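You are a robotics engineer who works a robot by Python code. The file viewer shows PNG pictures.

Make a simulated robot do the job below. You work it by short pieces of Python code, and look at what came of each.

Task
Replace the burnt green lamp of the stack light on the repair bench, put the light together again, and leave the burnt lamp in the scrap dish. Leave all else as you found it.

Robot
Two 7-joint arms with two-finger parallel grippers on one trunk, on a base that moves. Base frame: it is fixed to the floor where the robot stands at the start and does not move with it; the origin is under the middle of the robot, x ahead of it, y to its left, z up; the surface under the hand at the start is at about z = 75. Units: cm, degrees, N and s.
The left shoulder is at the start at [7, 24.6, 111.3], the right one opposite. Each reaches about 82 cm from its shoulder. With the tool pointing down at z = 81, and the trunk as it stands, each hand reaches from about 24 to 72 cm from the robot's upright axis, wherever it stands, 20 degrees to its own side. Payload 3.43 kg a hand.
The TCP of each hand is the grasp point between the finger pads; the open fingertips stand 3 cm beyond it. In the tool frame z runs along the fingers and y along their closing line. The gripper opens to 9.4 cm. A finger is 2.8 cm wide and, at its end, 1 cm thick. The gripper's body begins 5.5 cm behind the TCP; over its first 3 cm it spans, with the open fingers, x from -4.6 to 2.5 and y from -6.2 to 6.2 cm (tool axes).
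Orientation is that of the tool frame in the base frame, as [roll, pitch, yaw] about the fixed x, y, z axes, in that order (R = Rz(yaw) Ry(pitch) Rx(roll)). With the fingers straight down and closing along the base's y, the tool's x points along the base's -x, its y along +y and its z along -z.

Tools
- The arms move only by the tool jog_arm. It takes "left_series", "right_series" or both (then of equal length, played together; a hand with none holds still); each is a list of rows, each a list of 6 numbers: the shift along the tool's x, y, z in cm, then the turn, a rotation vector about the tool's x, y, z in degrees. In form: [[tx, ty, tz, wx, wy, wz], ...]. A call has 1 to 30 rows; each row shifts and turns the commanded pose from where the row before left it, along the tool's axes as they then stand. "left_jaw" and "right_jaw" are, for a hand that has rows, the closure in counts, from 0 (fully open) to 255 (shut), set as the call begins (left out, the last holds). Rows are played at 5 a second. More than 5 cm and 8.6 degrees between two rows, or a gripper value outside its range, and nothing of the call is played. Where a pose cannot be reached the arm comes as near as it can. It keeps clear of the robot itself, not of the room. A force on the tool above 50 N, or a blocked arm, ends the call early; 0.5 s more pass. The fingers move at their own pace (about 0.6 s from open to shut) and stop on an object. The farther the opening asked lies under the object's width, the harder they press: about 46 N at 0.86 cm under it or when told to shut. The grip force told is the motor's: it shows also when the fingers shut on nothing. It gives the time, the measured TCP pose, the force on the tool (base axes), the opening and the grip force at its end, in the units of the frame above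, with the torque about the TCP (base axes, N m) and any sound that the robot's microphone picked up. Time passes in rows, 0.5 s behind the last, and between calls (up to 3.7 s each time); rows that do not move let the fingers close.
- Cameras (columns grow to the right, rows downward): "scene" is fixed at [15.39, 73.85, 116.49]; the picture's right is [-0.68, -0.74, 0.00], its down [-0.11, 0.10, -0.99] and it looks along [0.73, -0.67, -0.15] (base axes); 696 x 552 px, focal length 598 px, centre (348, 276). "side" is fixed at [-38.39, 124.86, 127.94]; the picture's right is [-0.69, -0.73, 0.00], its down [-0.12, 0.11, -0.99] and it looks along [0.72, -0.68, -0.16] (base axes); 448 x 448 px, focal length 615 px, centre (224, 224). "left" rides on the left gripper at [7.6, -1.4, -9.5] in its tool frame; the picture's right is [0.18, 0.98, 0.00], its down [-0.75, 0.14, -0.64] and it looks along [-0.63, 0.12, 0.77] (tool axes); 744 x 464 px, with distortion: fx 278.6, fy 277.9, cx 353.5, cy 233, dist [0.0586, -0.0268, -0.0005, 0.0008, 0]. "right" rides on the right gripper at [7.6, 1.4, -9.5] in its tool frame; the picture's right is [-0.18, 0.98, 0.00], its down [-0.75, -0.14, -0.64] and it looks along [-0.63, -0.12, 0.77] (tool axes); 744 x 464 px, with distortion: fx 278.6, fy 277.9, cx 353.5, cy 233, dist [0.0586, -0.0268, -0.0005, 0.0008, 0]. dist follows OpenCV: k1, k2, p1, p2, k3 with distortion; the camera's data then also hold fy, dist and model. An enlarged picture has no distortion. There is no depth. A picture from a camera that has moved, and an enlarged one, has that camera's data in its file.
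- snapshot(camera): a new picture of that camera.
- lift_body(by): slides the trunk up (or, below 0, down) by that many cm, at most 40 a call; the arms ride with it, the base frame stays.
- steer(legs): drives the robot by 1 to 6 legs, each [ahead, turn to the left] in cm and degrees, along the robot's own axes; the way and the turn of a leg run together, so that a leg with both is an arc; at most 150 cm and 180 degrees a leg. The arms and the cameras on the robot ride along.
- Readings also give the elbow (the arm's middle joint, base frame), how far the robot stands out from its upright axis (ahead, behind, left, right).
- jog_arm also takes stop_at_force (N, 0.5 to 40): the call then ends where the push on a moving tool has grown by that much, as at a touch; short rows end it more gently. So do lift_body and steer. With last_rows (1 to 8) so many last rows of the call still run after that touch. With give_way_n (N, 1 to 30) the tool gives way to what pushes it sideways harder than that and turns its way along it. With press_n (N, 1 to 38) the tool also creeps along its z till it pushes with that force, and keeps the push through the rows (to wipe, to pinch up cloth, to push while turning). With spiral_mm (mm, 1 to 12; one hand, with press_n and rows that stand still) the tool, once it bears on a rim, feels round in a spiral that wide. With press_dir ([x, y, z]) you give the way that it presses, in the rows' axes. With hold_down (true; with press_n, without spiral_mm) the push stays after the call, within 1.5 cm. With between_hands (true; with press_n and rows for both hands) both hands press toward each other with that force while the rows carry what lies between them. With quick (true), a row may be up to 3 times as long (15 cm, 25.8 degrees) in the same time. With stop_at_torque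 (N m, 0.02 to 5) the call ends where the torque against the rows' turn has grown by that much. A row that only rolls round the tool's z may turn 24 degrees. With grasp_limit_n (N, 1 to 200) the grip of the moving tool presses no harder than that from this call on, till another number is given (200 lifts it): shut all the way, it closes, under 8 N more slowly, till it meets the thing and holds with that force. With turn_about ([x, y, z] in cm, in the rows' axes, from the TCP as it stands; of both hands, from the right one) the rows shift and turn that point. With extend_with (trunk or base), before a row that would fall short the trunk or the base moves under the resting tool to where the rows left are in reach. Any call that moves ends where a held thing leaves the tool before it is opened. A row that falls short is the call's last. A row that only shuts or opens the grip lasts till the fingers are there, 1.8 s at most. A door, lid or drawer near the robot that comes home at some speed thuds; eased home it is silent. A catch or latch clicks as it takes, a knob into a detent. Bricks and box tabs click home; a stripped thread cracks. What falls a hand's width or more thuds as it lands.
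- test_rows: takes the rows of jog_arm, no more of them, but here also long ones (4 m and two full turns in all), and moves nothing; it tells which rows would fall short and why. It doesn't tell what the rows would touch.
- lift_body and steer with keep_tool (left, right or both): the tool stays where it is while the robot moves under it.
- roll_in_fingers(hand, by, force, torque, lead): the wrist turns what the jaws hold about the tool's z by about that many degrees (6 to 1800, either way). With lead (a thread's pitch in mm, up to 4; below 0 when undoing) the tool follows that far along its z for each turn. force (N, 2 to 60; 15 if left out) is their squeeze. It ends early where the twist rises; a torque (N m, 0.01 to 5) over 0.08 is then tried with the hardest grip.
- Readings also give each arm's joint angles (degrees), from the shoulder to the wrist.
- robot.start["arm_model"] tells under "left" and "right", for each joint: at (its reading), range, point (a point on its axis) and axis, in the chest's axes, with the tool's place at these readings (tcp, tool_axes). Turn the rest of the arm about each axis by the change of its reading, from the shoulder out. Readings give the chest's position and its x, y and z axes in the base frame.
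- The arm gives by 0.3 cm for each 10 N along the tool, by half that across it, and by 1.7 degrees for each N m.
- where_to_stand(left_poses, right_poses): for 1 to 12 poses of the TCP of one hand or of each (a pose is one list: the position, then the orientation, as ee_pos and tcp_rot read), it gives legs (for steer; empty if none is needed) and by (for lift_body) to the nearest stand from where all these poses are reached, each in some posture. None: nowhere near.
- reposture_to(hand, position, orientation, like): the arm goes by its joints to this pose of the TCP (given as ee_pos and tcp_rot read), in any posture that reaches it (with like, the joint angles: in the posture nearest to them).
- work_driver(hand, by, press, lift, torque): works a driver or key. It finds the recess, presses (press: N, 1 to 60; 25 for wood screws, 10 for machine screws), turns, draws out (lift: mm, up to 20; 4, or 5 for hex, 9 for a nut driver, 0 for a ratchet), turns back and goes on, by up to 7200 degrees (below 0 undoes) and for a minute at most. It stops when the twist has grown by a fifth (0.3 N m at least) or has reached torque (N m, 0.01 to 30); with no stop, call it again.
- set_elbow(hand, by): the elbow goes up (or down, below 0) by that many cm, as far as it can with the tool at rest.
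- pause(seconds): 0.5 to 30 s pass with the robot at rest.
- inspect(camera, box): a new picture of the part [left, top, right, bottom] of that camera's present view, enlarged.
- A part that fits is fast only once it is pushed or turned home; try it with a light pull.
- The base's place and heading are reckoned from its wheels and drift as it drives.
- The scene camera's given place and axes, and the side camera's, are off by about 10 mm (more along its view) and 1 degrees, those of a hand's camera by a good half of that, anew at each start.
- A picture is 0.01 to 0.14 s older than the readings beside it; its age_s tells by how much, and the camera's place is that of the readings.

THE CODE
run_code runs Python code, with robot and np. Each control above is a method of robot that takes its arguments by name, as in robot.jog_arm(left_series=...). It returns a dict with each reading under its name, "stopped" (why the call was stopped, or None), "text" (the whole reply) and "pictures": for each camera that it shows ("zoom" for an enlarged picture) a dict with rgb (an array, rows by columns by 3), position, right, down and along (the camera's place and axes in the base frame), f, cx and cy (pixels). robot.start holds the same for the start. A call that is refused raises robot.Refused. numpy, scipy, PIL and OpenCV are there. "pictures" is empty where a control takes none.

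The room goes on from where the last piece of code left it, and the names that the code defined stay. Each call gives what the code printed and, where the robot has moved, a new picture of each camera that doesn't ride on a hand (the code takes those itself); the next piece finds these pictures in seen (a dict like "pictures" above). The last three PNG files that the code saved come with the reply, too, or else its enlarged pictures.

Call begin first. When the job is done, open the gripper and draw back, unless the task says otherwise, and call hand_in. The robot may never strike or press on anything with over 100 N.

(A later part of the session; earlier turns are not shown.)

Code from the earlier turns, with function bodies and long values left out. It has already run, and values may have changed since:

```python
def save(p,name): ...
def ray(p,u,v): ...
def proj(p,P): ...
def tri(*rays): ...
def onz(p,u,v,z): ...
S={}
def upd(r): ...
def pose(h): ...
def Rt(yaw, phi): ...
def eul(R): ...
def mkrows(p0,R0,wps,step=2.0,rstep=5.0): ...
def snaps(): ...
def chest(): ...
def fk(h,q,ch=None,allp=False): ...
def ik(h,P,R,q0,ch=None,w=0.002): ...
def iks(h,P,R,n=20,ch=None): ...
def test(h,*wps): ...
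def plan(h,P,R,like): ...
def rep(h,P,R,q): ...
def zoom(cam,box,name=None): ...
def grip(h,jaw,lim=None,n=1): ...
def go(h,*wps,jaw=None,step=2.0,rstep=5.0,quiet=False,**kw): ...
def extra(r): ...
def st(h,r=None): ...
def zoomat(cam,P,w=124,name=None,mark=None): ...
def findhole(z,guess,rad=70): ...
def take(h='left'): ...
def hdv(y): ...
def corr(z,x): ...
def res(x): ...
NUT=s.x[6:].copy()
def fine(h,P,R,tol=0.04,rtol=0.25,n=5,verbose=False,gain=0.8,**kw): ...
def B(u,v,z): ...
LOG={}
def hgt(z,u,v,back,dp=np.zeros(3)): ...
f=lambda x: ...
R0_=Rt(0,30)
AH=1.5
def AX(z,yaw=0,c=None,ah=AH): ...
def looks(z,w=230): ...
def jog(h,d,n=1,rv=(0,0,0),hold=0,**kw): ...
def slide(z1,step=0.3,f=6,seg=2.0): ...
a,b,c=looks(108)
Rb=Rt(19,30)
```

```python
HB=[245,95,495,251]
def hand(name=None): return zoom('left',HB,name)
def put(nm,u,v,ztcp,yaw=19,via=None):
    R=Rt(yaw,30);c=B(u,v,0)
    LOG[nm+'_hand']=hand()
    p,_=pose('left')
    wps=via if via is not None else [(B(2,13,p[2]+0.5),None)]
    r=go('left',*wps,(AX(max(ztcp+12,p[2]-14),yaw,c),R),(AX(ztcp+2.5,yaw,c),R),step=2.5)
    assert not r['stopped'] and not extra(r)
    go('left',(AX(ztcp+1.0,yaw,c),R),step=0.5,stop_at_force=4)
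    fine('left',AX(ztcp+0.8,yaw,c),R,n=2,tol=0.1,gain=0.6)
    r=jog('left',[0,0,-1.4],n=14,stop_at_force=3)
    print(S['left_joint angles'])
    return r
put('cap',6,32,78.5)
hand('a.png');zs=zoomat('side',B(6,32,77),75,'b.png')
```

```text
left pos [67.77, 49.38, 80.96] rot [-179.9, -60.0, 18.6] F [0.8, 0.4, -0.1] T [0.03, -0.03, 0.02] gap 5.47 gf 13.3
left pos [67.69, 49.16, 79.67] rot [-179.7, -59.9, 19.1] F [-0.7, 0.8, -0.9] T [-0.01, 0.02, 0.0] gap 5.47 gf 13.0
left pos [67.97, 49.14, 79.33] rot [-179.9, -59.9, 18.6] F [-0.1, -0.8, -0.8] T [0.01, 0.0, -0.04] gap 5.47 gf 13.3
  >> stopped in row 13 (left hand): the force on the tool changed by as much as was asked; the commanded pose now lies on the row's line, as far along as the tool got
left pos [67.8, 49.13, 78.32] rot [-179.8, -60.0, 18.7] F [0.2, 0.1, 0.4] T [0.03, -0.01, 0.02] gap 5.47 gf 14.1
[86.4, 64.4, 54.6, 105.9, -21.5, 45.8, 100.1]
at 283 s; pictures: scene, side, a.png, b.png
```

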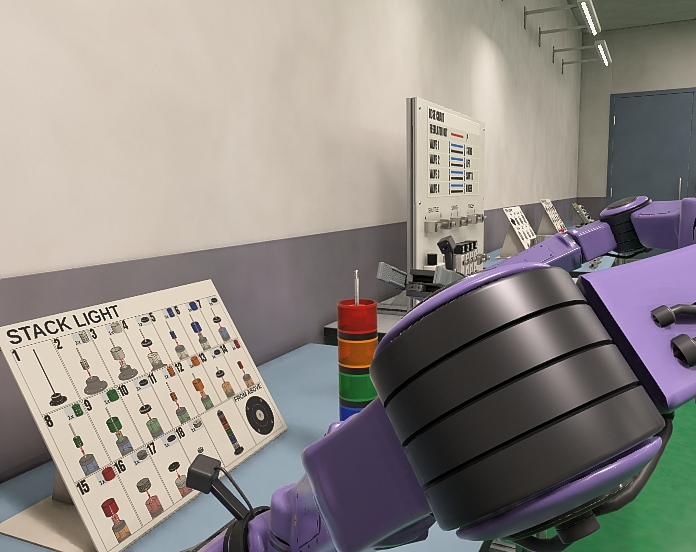

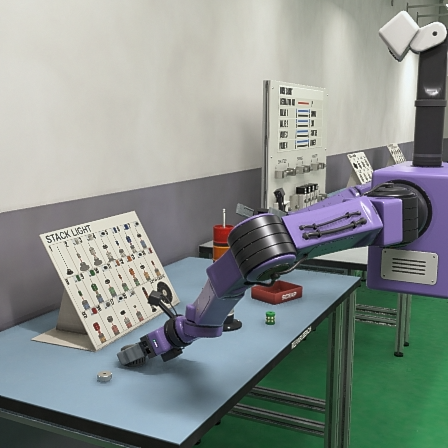

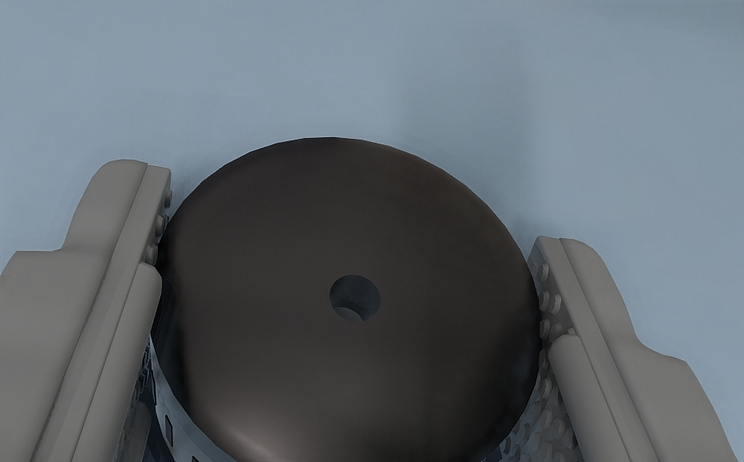

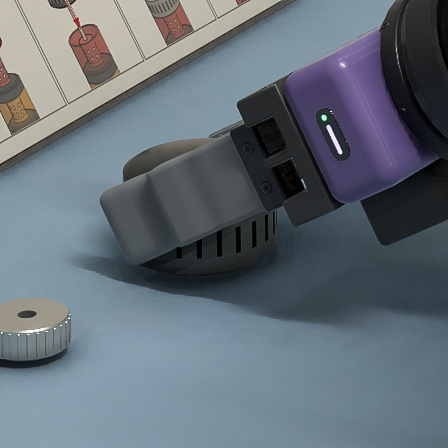

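```python
HB=[245,120,495,276]
def release(nm,jaw=50):
    LOG[nm+'_put']=pose('left')+(hand(),)
    grip('left',jaw,n=2)
    z=hand('a.png');LOG[nm+'_rel']=pose('left')+(z,)
    jog('left',[0,0,6],n=8,stop_at_force=5)
release('cap')
def torod(z,jaw=0):
    p,R=pose('left')
    r=go('left',(p+[0,0,8],R),(B(2,14,111),R0_),(AX(111),R0_),step=3,jaw=jaw)
    assert not r['stopped'] and not extra(r)
    r=go('left',(AX(z+1.0),R0_),step=1,stop_at_force=5)
    assert not r['stopped'] and not extra(r)
    r=go('left',(AX(z),R0_),step=0.3,stop_at_force=4)
    assert not r['stopped'] and not extra(r)
    fine('left',AX(z),R0_,n=4,tol=0.08,gain=0.5)
    print(S['left_joint angles'])
torod(101.2)
hand('a.png');zoomat('right',[NUT[0],NUT[1],101],150,'b.png');zs=zoomat('side',B(6,32,77),75,'c.png')
```

```text
left pos [67.81, 49.12, 78.3] rot [-179.8, -60.0, 18.7] F [-0.1, -0.5, 0.2] T [0.01, -0.05, 0.0] gap 7.59 gf 0.0
left pos [67.7, 49.23, 84.35] rot [-179.9, -60.0, 18.7] F [0.4, -0.3, -0.6] T [-0.02, -0.02, 0.03] gap 7.59 gf 0.2
left pos [72.71, 17.86, 110.81] rot [-179.6, -60.0, -0.2] F [0.0, -0.6, 0.7] T [-0.01, 0.02, 0.0] gap 9.35 gf 0.0
left pos [72.34, 17.43, 102.55] rot [179.3, -60.0, 0.3] F [0.2, -0.3, -0.2] T [-0.01, 0.0, 0.0] gap 9.35 gf 0.1
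left pos [72.58, 17.3, 100.92] rot [179.3, -60.0, 0.4] F [-0.1, 0.6, -0.7] T [0.0, 0.01, 0.01] gap 9.35 gf 0.1
left pos [72.56, 17.47, 101.21] rot [-179.6, -59.9, -0.3] F [-0.1, -0.5, -0.3] T [-0.04, -0.02, 0.0] gap 9.35 gf 0.1
[118.0, 30.4, 64.4, 122.7, 19.7, 69.3, 78.6]
at 298 s; pictures: scene, side, a.png, b.png, c.png
```

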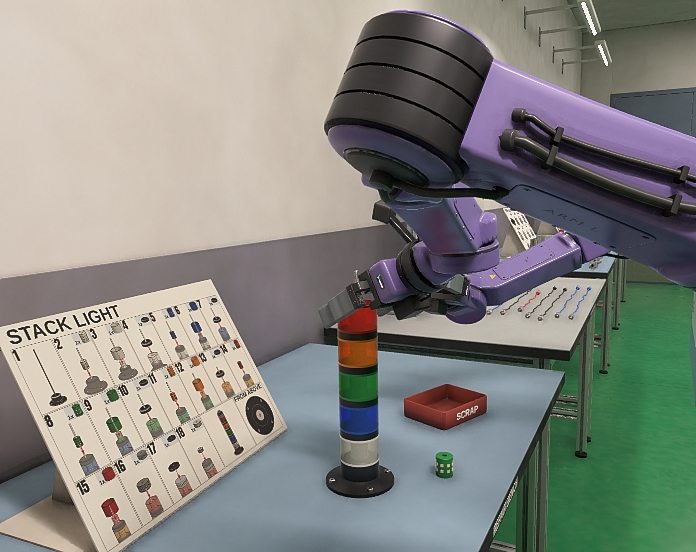

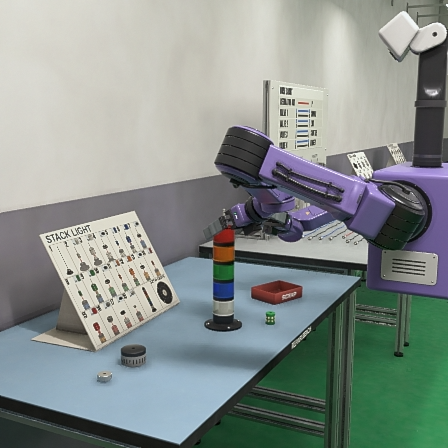

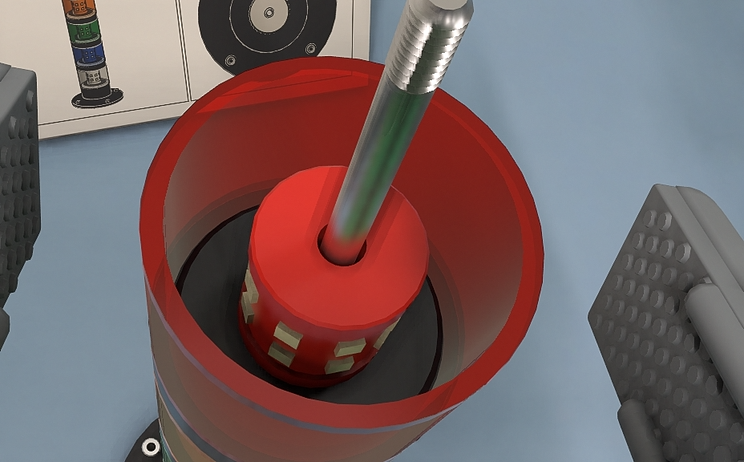

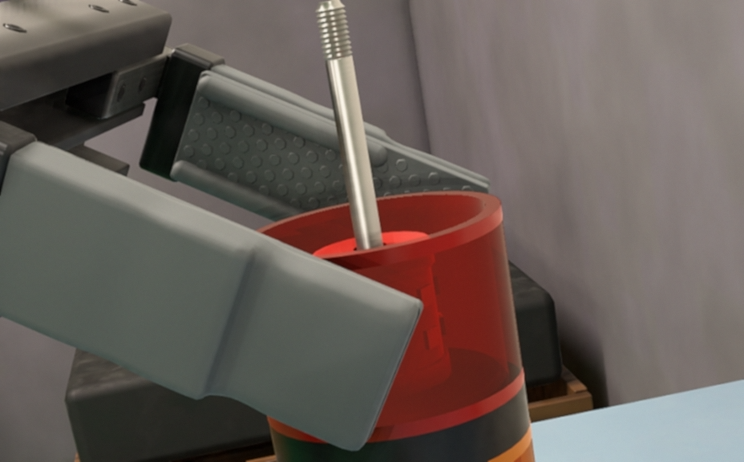

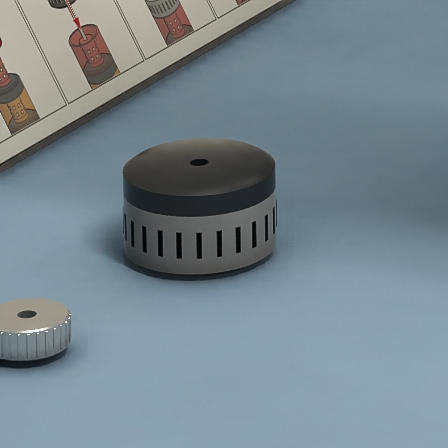

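```python
def takeoff(nm,pre,lim=16):
    grip('left',pre,n=1)
    grip('left',255,lim,n=4)
    LOG[nm+'_grip']=pose('left')+(hand(),)
    jog('left',[0,0,0.8],n=4,stop_at_force=6)
takeoff('red',90)
hand('a.png');zoomat('right',[NUT[0],NUT[1],100],150,'b.png')
LOG['red_path']=slide(110.8,step=0.5,seg=3)
zoomat('right',[NUT[0],NUT[1],107],150,'c.png')
```

```text
left pos [72.56, 17.42, 101.13] rot [-179.9, -59.9, 0.0] F [-0.2, 0.7, 0.4] T [0.01, -0.01, -0.02] gap 6.08 gf 0.0
left pos [72.56, 17.37, 101.14] rot [-179.9, -59.9, 0.0] F [0.0, -0.3, 0.2] T [-0.03, 0.0, 0.02] gap 5.62 gf 13.8
left pos [72.58, 17.46, 102.02] rot [-179.9, -59.9, 0.0] F [0.5, -0.7, -0.2] T [0.02, 0.0, -0.01] gap 5.62 gf 13.4
left pos [72.45, 17.36, 104.98] rot [-179.9, -59.9, 0.0] F [0.1, -0.1, 0.1] T [-0.01, 0.03, 0.0] gap 5.62 gf 14.0
left pos [72.43, 17.41, 108.0] rot [-179.9, -60.1, -0.1] F [0.0, -0.2, -0.1] T [-0.01, 0.01, -0.02] gap 5.62 gf 13.2
left pos [72.48, 17.3, 110.92] rot [-179.8, -60.0, 0.0] F [0.2, 0.1, -0.4] T [-0.01, 0.0, -0.02] gap 5.62 gf 13.0
at 308 s; pictures: scene, side, a.png, b.png, c.png
```

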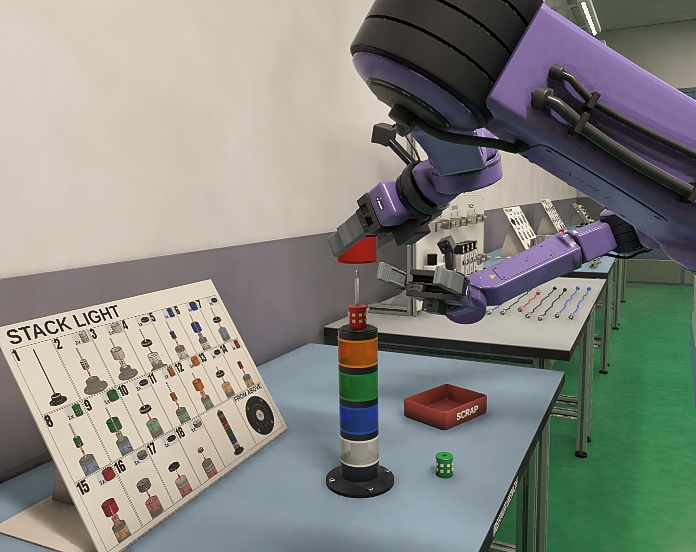

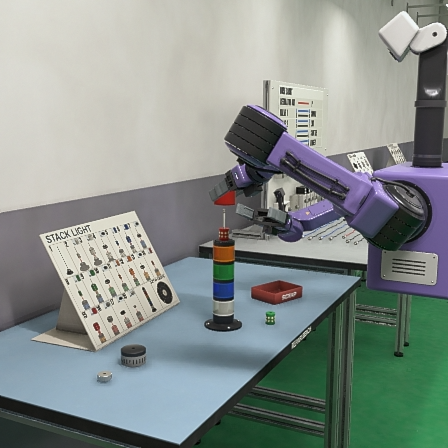

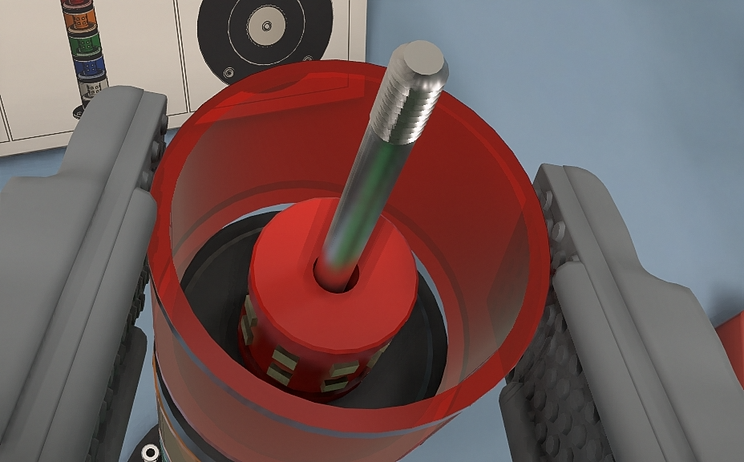

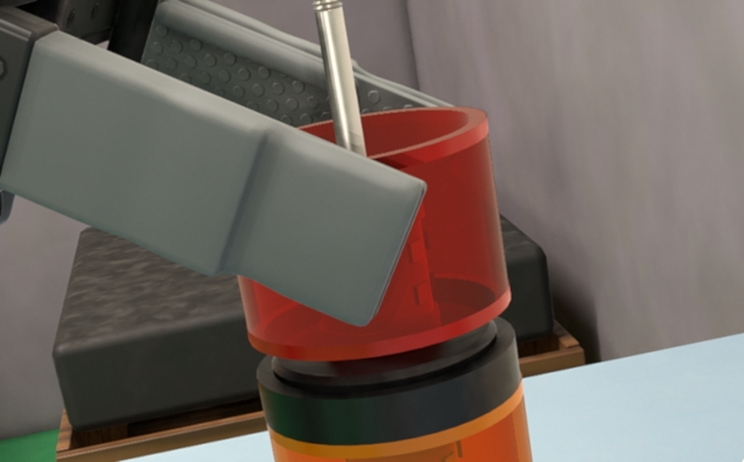

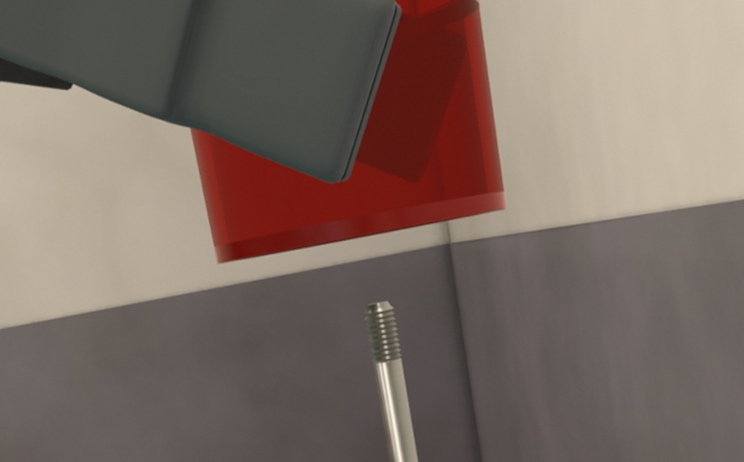

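```python
r=put('red',6,22,78.5)
hand('a.png');zs=zoomat('side',B(6,22,77),75,'b.png')
assert r['stopped'] and abs(S['left_ee_pos'][2]-78.5)<0.35
release('red')
torod(100.95,jaw=110)
hand('a.png');zoomat('right',[NUT[0],NUT[1],100],150,'b.png');zs=zoomat('scene',[NUT[0],NUT[1],99],116,'c.png')
```

```text
left pos [71.12, 39.98, 80.54] rot [179.6, -60.0, 19.2] F [-0.2, 0.3, 0.6] T [0.02, 0.01, 0.02] gap 5.62 gf 13.4
left pos [71.12, 39.76, 79.85] rot [179.7, -60.0, 19.1] F [0.4, 0.0, -0.5] T [0.03, -0.02, -0.01] gap 5.62 gf 13.7
left pos [71.11, 39.68, 79.33] rot [-180.0, -60.4, 18.8] F [0.4, -0.3, 0.3] T [-0.04, -0.04, 0.02] gap 5.62 gf 13.4
  >> stopped in row 11 (left hand): the force on the tool changed by as much as was asked; the commanded pose now lies on the row's line, as far along as the tool got
left pos [71.19, 39.79, 78.65] rot [-179.9, -60.4, 18.7] F [-0.1, 1.4, 0.3] T [-0.02, -0.01, -0.03] gap 5.62 gf 13.7
[88.6, 48.7, 52.1, 107.5, -19.1, 62.3, 98.5]
left pos [71.2, 39.79, 78.63] rot [-179.9, -60.4, 18.7] F [0.5, -0.1, -0.3] T [-0.01, -0.01, 0.0] gap 7.53 gf 0.1
left pos [71.13, 39.77, 84.45] rot [-179.9, -60.4, 18.7] F [0.0, 0.3, -0.3] T [-0.02, 0.0, 0.02] gap 7.53 gf 0.0
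left pos [72.67, 17.68, 111.18] rot [179.9, -60.0, 0.6] F [0.1, -1.3, -0.3] T [0.04, 0.01, -0.02] gap 5.39 gf 0.1
left pos [72.6, 17.52, 102.03] rot [179.7, -59.9, 0.1] F [0.0, 0.9, 0.3] T [0.01, 0.0, 0.0] gap 5.39 gf 0.1
left pos [72.6, 17.52, 100.79] rot [179.7, -59.9, 0.1] F [-0.4, 0.5, 0.3] T [0.0, -0.01, 0.01] gap 5.39 gf 0.0
left pos [72.5, 17.64, 100.93] rot [179.9, -59.9, 0.1] F [-0.5, -0.3, 0.0] T [-0.01, 0.04, 0.02] gap 5.39 gf 0.1
[119.5, 30.3, 62.4, 123.0, 19.8, 67.5, 80.9]
at 333 s; pictures: scene, side, a.png, b.png, c.png
```

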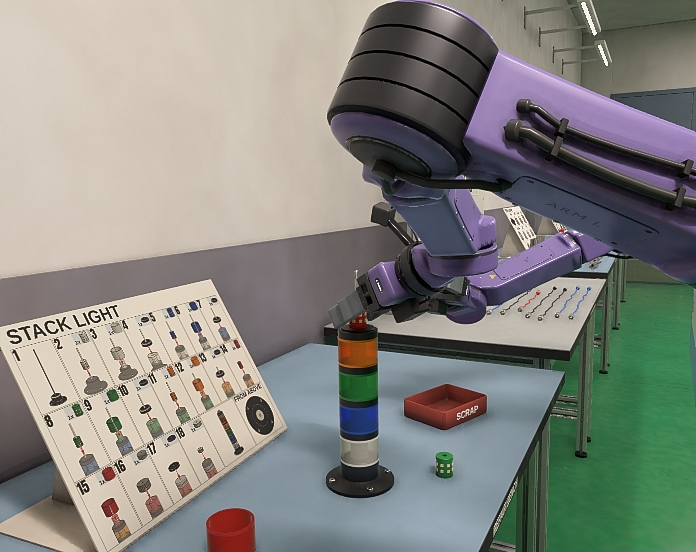

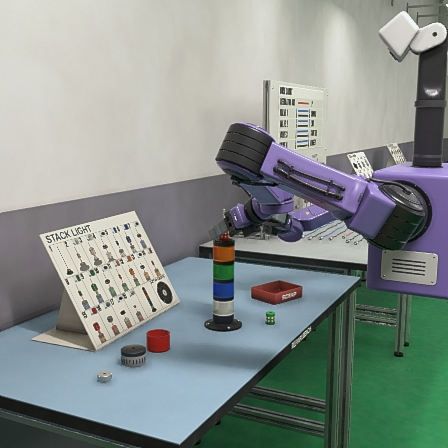

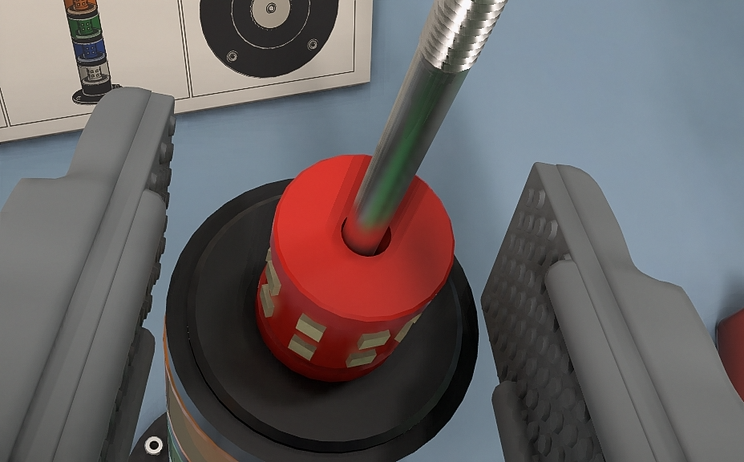

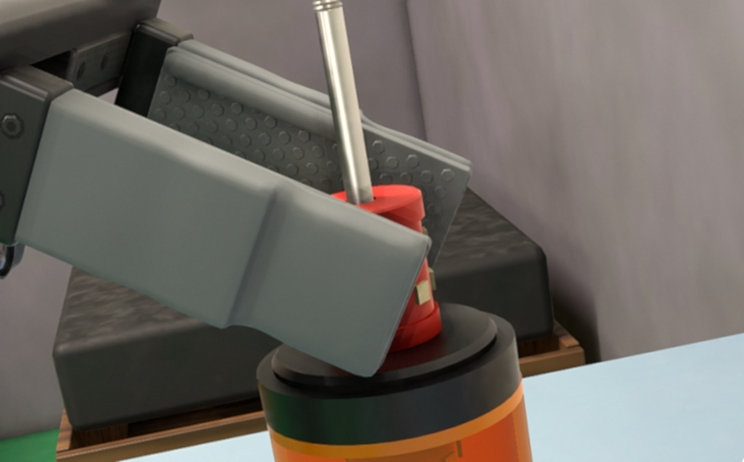

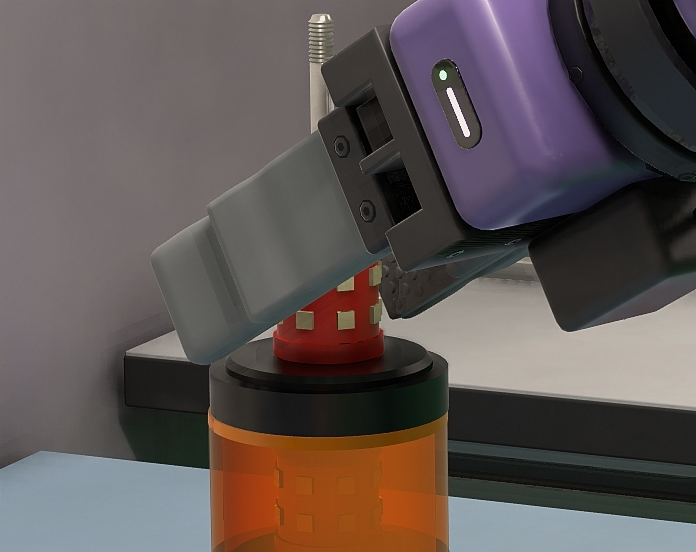

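```python
jog('left',[0,-0.1,0.05],hold=1)
takeoff('rlamp',170)
hand('a.png');zoomat('right',[NUT[0],NUT[1],100],150,'b.png')
LOG['rlamp_path']=slide(110.2,step=0.4,seg=2)
zoomat('right',[NUT[0],NUT[1],107],150,'c.png')
```

```text
left pos [72.63, 17.54, 100.89] rot [179.8, -59.9, 0.1] F [0.4, 1.0, 0.5] T [-0.04, 0.0, -0.04] gap 5.39 gf 0.1
left pos [72.58, 17.64, 100.97] rot [179.8, -59.9, 0.1] F [0.0, -1.2, 0.3] T [0.0, 0.02, 0.01] gap 3.11 gf 0.1
left pos [72.3, 17.51, 100.93] rot [179.9, -59.9, 0.0] F [-0.2, 0.8, -0.1] T [0.03, -0.02, 0.01] gap 2.38 gf 13.8
left pos [72.52, 17.56, 101.77] rot [179.8, -59.9, 0.1] F [0.5, 0.0, -0.5] T [-0.02, 0.0, -0.02] gap 2.38 gf 14.2
left pos [72.34, 17.55, 103.91] rot [179.9, -59.9, 0.0] F [0.6, 0.0, 0.3] T [-0.01, 0.02, -0.03] gap 2.38 gf 13.3
left pos [72.57, 17.56, 105.85] rot [179.7, -59.8, 0.1] F [-0.5, 0.4, 0.6] T [-0.01, 0.01, 0.01] gap 2.38 gf 13.5
left pos [72.56, 17.59, 107.67] rot [179.8, -59.8, 0.0] F [-1.8, 0.2, -0.8] T [0.0, 0.07, 0.03] gap 2.38 gf 13.5
left pos [72.44, 17.6, 109.85] rot [179.7, -59.9, 0.1] F [-0.3, 0.2, 0.8] T [-0.01, -0.01, -0.01] gap 2.38 gf 13.8
left pos [72.62, 17.57, 110.23] rot [179.9, -59.8, 0.0] F [1.1, -1.1, -0.6] T [0.02, 0.01, 0.01] gap 2.38 gf 14.4
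at 345 s; pictures: scene, side, a.png, b.png, c.png
```

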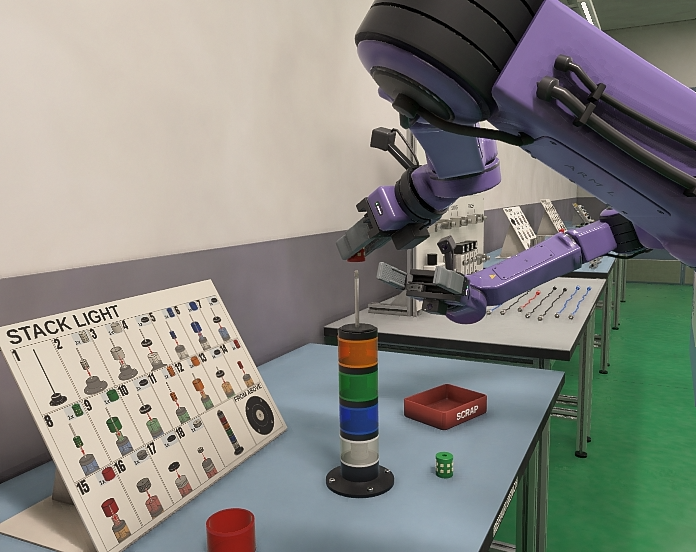

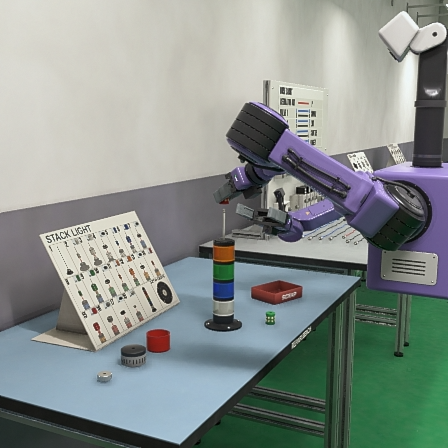

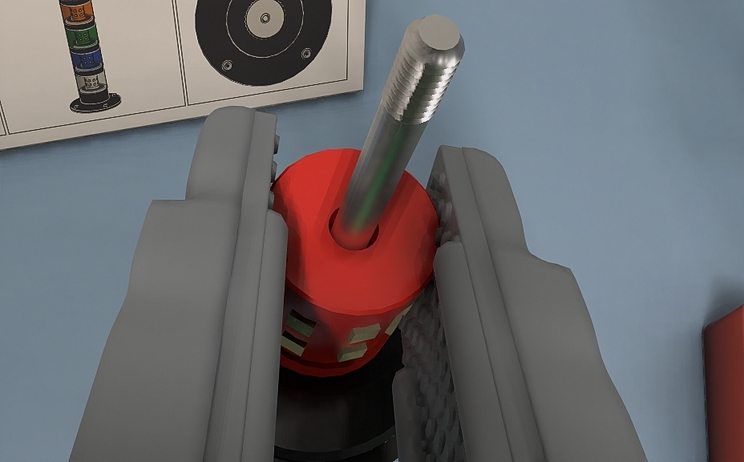

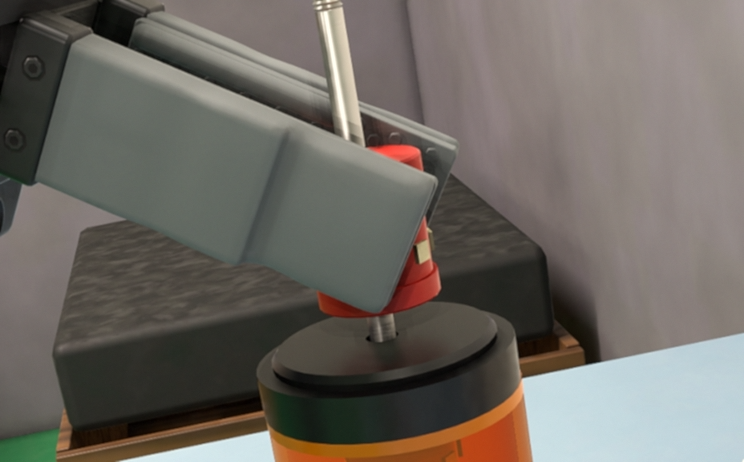

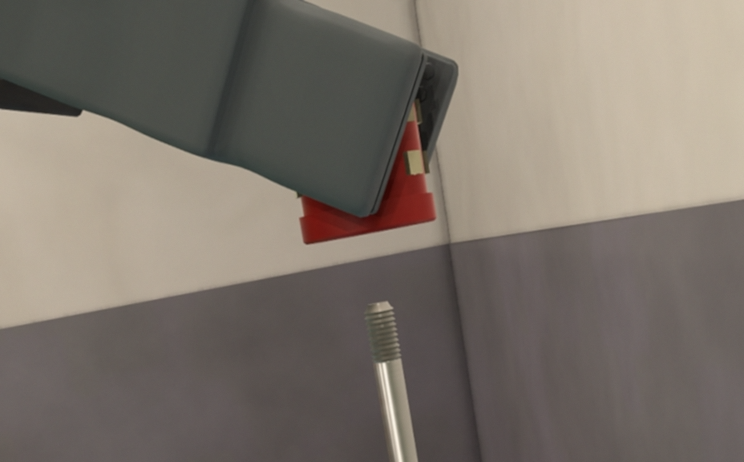

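```python
r=put('rlamp',6,13,78.1)
hand('a.png');zs=zoomat('side',B(6,13,77),75,'b.png')
assert r['stopped'] and abs(S['left_ee_pos'][2]-78.1)<0.35
release('rlamp',130)
torod(97.45,jaw=0)
hand('a.png');zoomat('right',[NUT[0],NUT[1],97],150,'b.png');zs=zoomat('scene',[NUT[0],NUT[1],96],116,'c.png')
```

```text
left pos [74.07, 31.07, 80.34] rot [180.0, -60.2, 19.1] F [1.0, -0.6, 0.7] T [-0.02, 0.01, 0.02] gap 2.38 gf 14.0
left pos [74.12, 31.5, 79.35] rot [-180.0, -60.0, 18.8] F [1.4, -1.2, -0.7] T [0.01, 0.0, 0.03] gap 2.38 gf 14.2
left pos [74.13, 31.19, 78.88] rot [-179.9, -60.0, 19.3] F [-0.4, 0.9, -0.4] T [0.0, -0.01, 0.0] gap 2.38 gf 13.9
  >> stopped in row 13 (left hand): the force on the tool changed by as much as was asked; the commanded pose now lies on the row's line, as far along as the tool got
left pos [74.1, 31.31, 77.94] rot [-180.0, -60.0, 19.3] F [0.6, 0.3, 0.8] T [0.01, -0.02, 0.02] gap 2.38 gf 13.6
[90.4, 30.5, 49.3, 103.2, -13.6, 73.2, 101.1]
left pos [74.12, 31.2, 77.96] rot [-180.0, -60.0, 19.3] F [-0.2, -0.5, 0.5] T [0.02, 0.0, 0.03] gap 4.65 gf 0.0
left pos [74.06, 31.25, 83.99] rot [-180.0, -60.0, 19.3] F [-0.2, 0.1, 0.4] T [0.0, -0.02, -0.02] gap 4.65 gf 0.0
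left pos [72.27, 17.39, 111.03] rot [-179.5, -59.8, -0.3] F [0.7, -0.6, -0.5] T [-0.04, -0.04, -0.01] gap 9.39 gf 0.0
left pos [72.62, 17.56, 98.48] rot [179.7, -60.2, -0.1] F [-0.2, -0.5, -0.2] T [-0.01, 0.0, 0.0] gap 9.39 gf 0.0
left pos [72.66, 17.58, 97.37] rot [179.7, -60.1, 0.2] F [0.3, 0.0, 0.0] T [-0.03, -0.04, -0.02] gap 9.39 gf 0.1
left pos [72.44, 17.48, 97.36] rot [179.7, -60.0, 0.3] F [-0.3, 0.1, -0.6] T [0.03, -0.01, 0.02] gap 9.39 gf 0.0
[116.4, 28.2, 59.1, 122.5, 13.2, 67.9, 85.9]
at 372 s; pictures: scene, side, a.png, b.png, c.png
```

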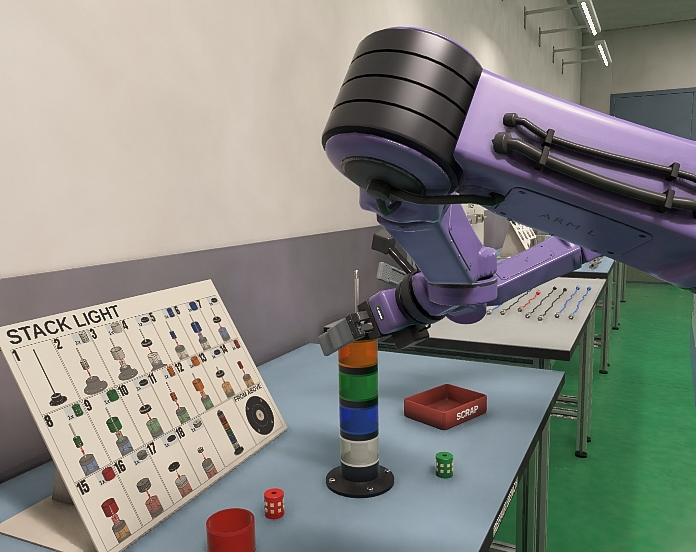

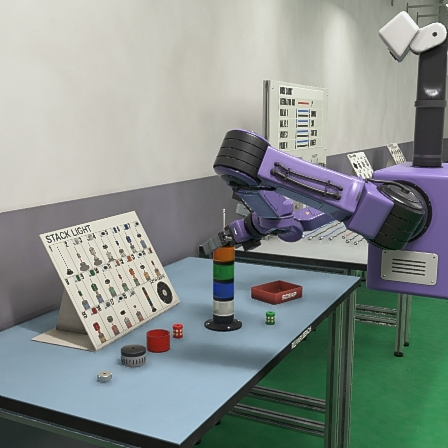

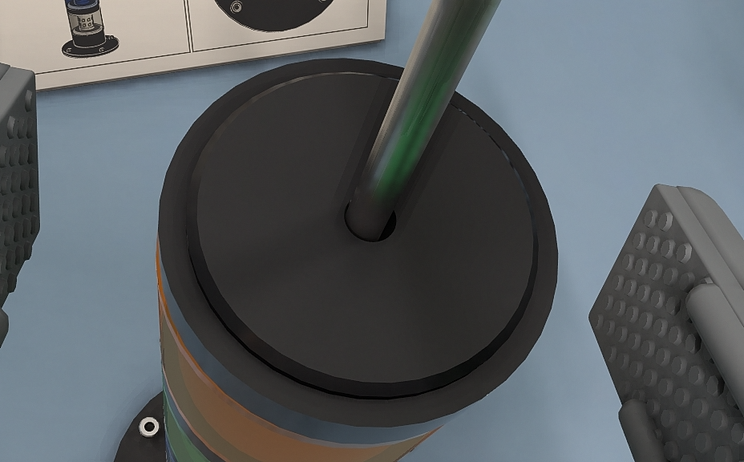

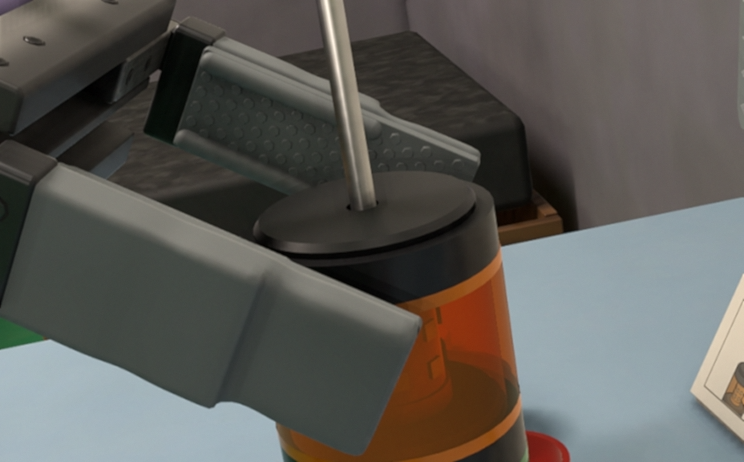

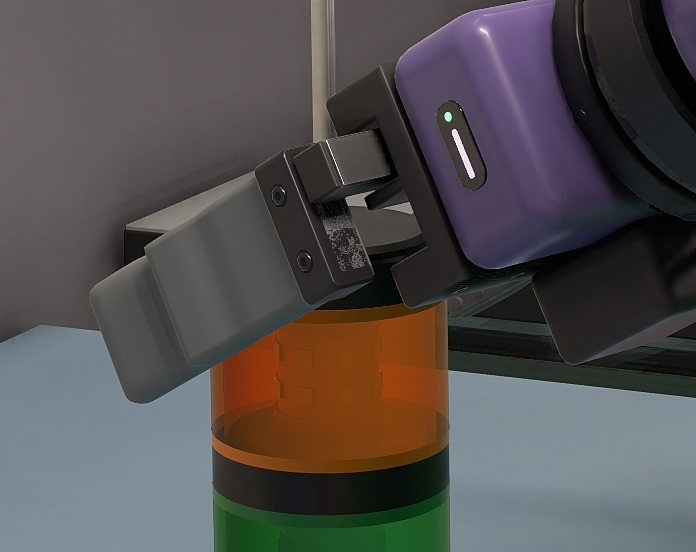

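```python
takeoff('org',90,18)
hand('a.png');zoomat('right',[NUT[0],NUT[1],96],150,'b.png')
LOG['org_path']=slide(105.0,step=0.4,seg=2)
LOG['org_mid']=pose('left')+(hand('c.png'),)
```

```text
left pos [72.49, 17.47, 97.37] rot [-179.9, -59.8, -0.1] F [-0.3, -0.1, -0.4] T [-0.05, -0.01, -0.01] gap 6.11 gf 0.0
left pos [72.52, 17.6, 97.31] rot [-179.9, -59.8, -0.1] F [0.0, 0.3, 0.8] T [0.01, -0.01, 0.02] gap 5.57 gf 17.5
left pos [72.6, 17.66, 98.13] rot [-179.8, -59.8, -0.2] F [-0.2, -1.8, -1.3] T [-0.01, 0.05, -0.02] gap 5.57 gf 17.7
left pos [72.42, 17.69, 100.2] rot [-179.9, -59.7, 0.1] F [0.5, -1.2, 0.2] T [0.0, -0.02, -0.02] gap 5.57 gf 18.0
left pos [72.46, 17.67, 102.19] rot [-179.9, -59.7, 0.0] F [0.2, -0.8, -0.6] T [-0.01, 0.05, -0.03] gap 5.57 gf 17.4
left pos [72.58, 17.63, 104.02] rot [-179.9, -59.7, 0.0] F [-0.3, -1.7, -0.5] T [0.03, 0.04, -0.01] gap 5.57 gf 17.6
left pos [72.75, 17.63, 105.09] rot [-179.9, -59.7, -0.2] F [0.0, -2.2, -1.4] T [0.0, 0.02, -0.03] gap 5.57 gf 17.4
at 382 s; pictures: scene, side, a.png, b.png, c.png
```

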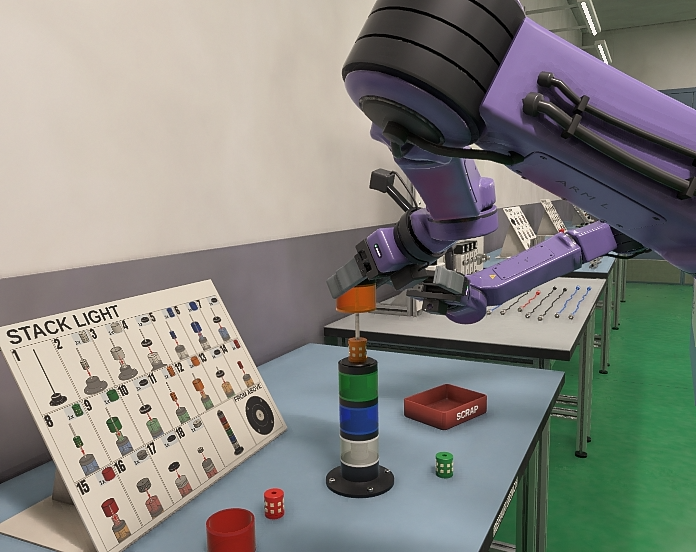

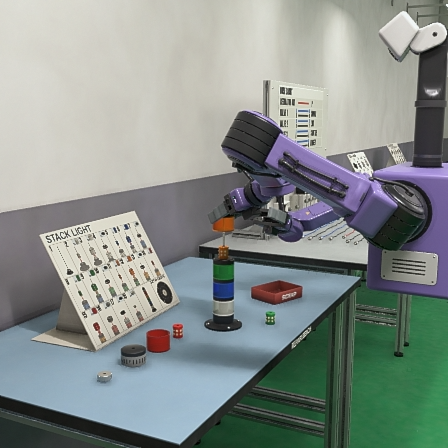

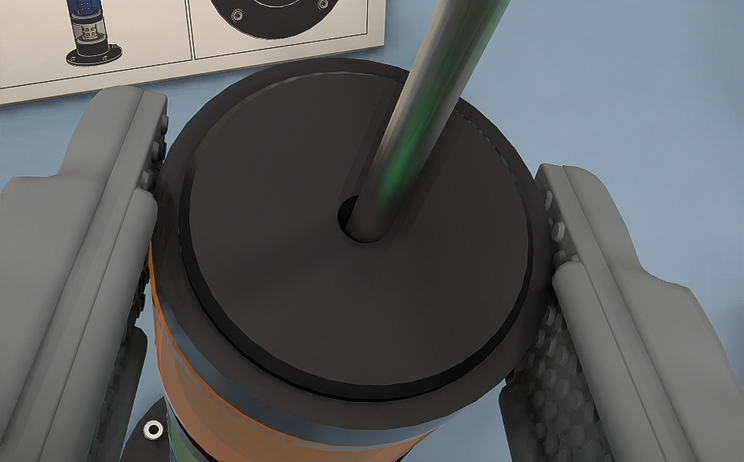

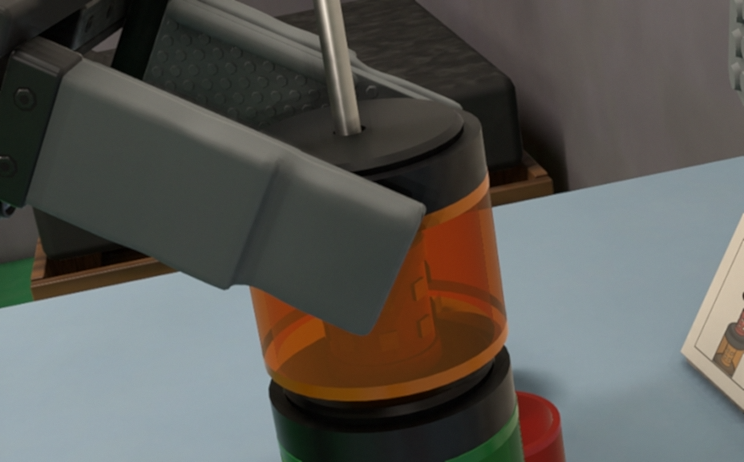

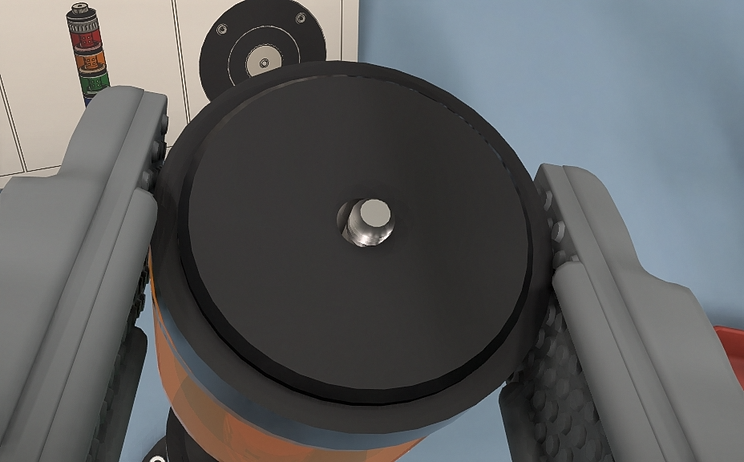

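```python
jog('left',[0,-0.12,0],hold=1)
hand('c.png')
LOG['org_path2']=slide(111.8,step=0.4,seg=3)
zoomat('right',[NUT[0],NUT[1],108],150,'b.png');hand('a.png')
test('left',(B(2,13,112),R0_),(AX(95,19,B(-1,41,0)),Rb),(AX(79.5,19,B(-4,41,0)),Rb))
```

```text
left pos [72.72, 17.59, 105.08] rot [-179.9, -59.7, 0.0] F [-1.1, -0.1, -0.3] T [0.02, 0.01, -0.01] gap 5.57 gf 17.4
left pos [72.58, 17.7, 108.09] rot [-179.9, -59.6, 0.0] F [0.3, -0.6, -0.2] T [-0.01, 0.05, -0.02] gap 5.57 gf 17.7
left pos [72.44, 17.58, 111.02] rot [-179.9, -59.6, 0.0] F [0.3, -0.4, -1.1] T [-0.01, 0.01, 0.03] gap 5.57 gf 17.7
left pos [72.46, 17.7, 111.9] rot [-179.9, -59.6, 0.0] F [0.3, -0.2, -0.5] T [0.02, 0.01, 0.02] gap 5.57 gf 17.5
every row is in reach
at 388 s; pictures: scene, side, c.png, b.png, a.png
```

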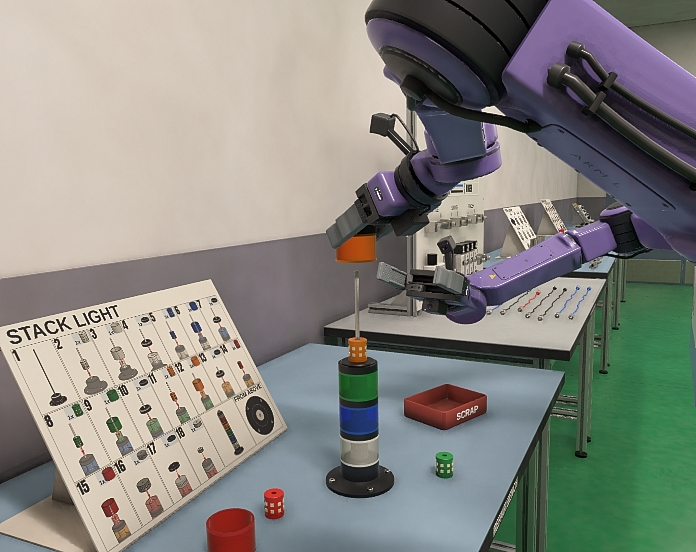

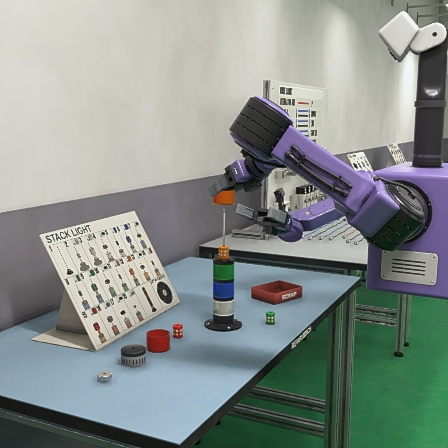

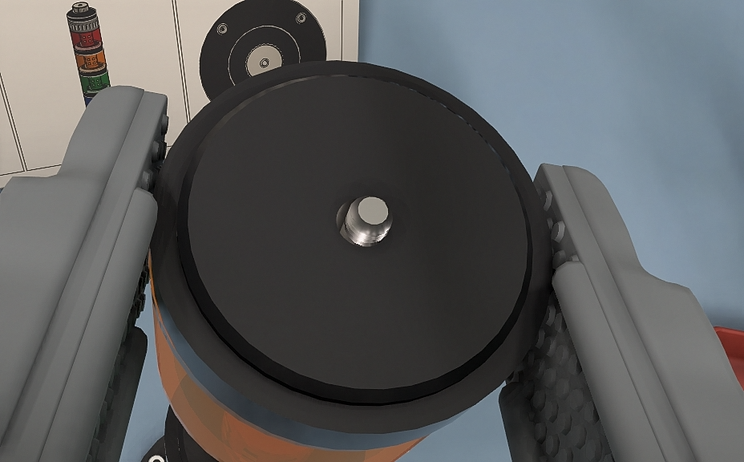

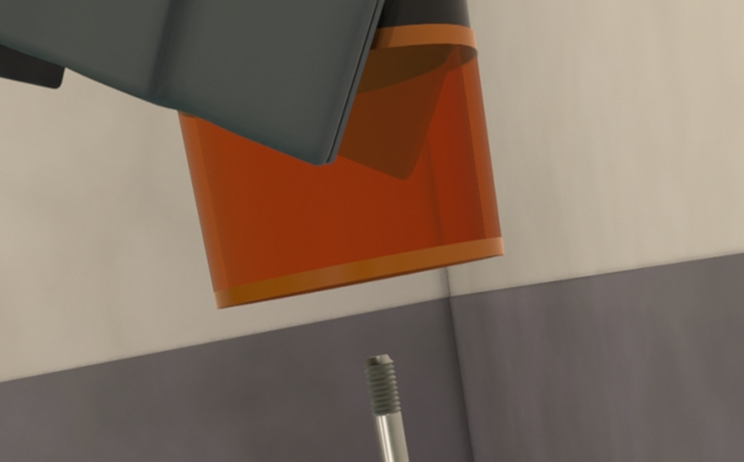

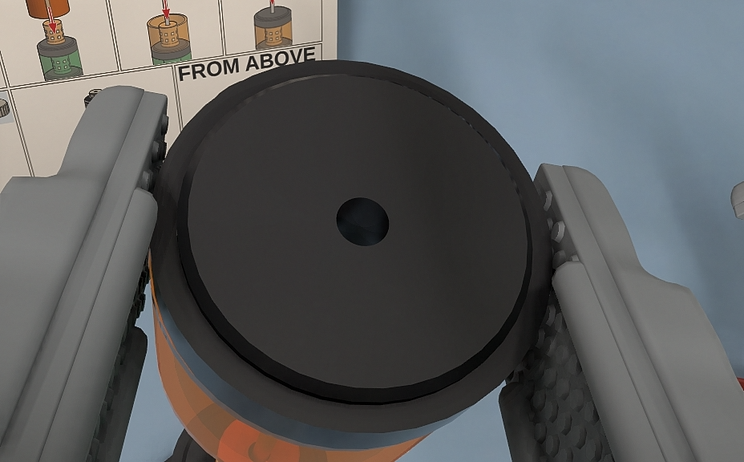

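```python
r=put('org',-4,41,79.5)
hand('a.png');zs=zoomat('side',B(-4,41,77),75,'b.png')
assert r['stopped'] and abs(S['left_ee_pos'][2]-79.5)<0.35
release('org')
torod(96.25,jaw=110)
hand('a.png');zoomat('right',[NUT[0],NUT[1],95],150,'b.png');zs=zoomat('scene',[NUT[0],NUT[1],94],116,'c.png')
```

```text
left pos [55.64, 54.36, 81.83] rot [179.5, -60.5, 19.5] F [-0.1, 0.9, -0.6] T [-0.02, -0.01, 0.04] gap 5.57 gf 18.2
left pos [55.49, 54.42, 80.46] rot [180.0, -59.8, 19.2] F [-0.5, -0.9, -0.9] T [-0.03, 0.03, 0.0] gap 5.57 gf 18.2
left pos [55.48, 54.56, 80.42] rot [-179.6, -60.2, 18.8] F [-0.2, 0.4, -0.5] T [-0.02, 0.0, 0.01] gap 5.57 gf 18.1
  >> stopped in row 12 (left hand): the force on the tool changed by as much as was asked; the commanded pose now lies on the row's line, as far along as the tool got
left pos [55.61, 54.63, 79.52] rot [-179.7, -60.1, 18.9] F [1.1, 0.9, 0.3] T [0.0, -0.01, -0.04] gap 5.57 gf 17.7
[142.7, 121.2, 11.4, 119.1, 3.1, 30.2, 42.0]
left pos [55.49, 54.51, 79.57] rot [-179.7, -60.1, 18.8] F [0.7, -0.2, 0.1] T [0.01, 0.0, 0.03] gap 7.6 gf 0.0
left pos [55.45, 54.56, 85.7] rot [-179.6, -60.1, 18.9] F [-0.1, -0.1, -0.3] T [0.0, 0.01, 0.02] gap 7.6 gf 0.0
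left pos [72.32, 17.31, 111.03] rot [179.4, -60.0, 0.1] F [0.0, 0.8, -0.2] T [0.01, 0.01, -0.01] gap 5.36 gf 0.0
left pos [72.27, 17.64, 97.16] rot [-179.1, -60.1, -0.8] F [0.0, -0.7, -0.4] T [0.03, -0.01, 0.01] gap 5.36 gf 0.0
left pos [72.61, 17.53, 95.99] rot [-180.0, -59.7, 0.0] F [-0.1, 0.2, -0.2] T [0.0, 0.04, -0.02] gap 5.36 gf 0.0
left pos [72.62, 17.4, 96.28] rot [-179.2, -60.0, -0.6] F [-0.3, 0.4, 0.4] T [-0.05, -0.03, 0.0] gap 5.36 gf 0.0
[116.9, 26.1, 56.7, 121.9, 11.8, 67.6, 88.7]
at 417 s; pictures: scene, side, a.png, b.png, c.png
```

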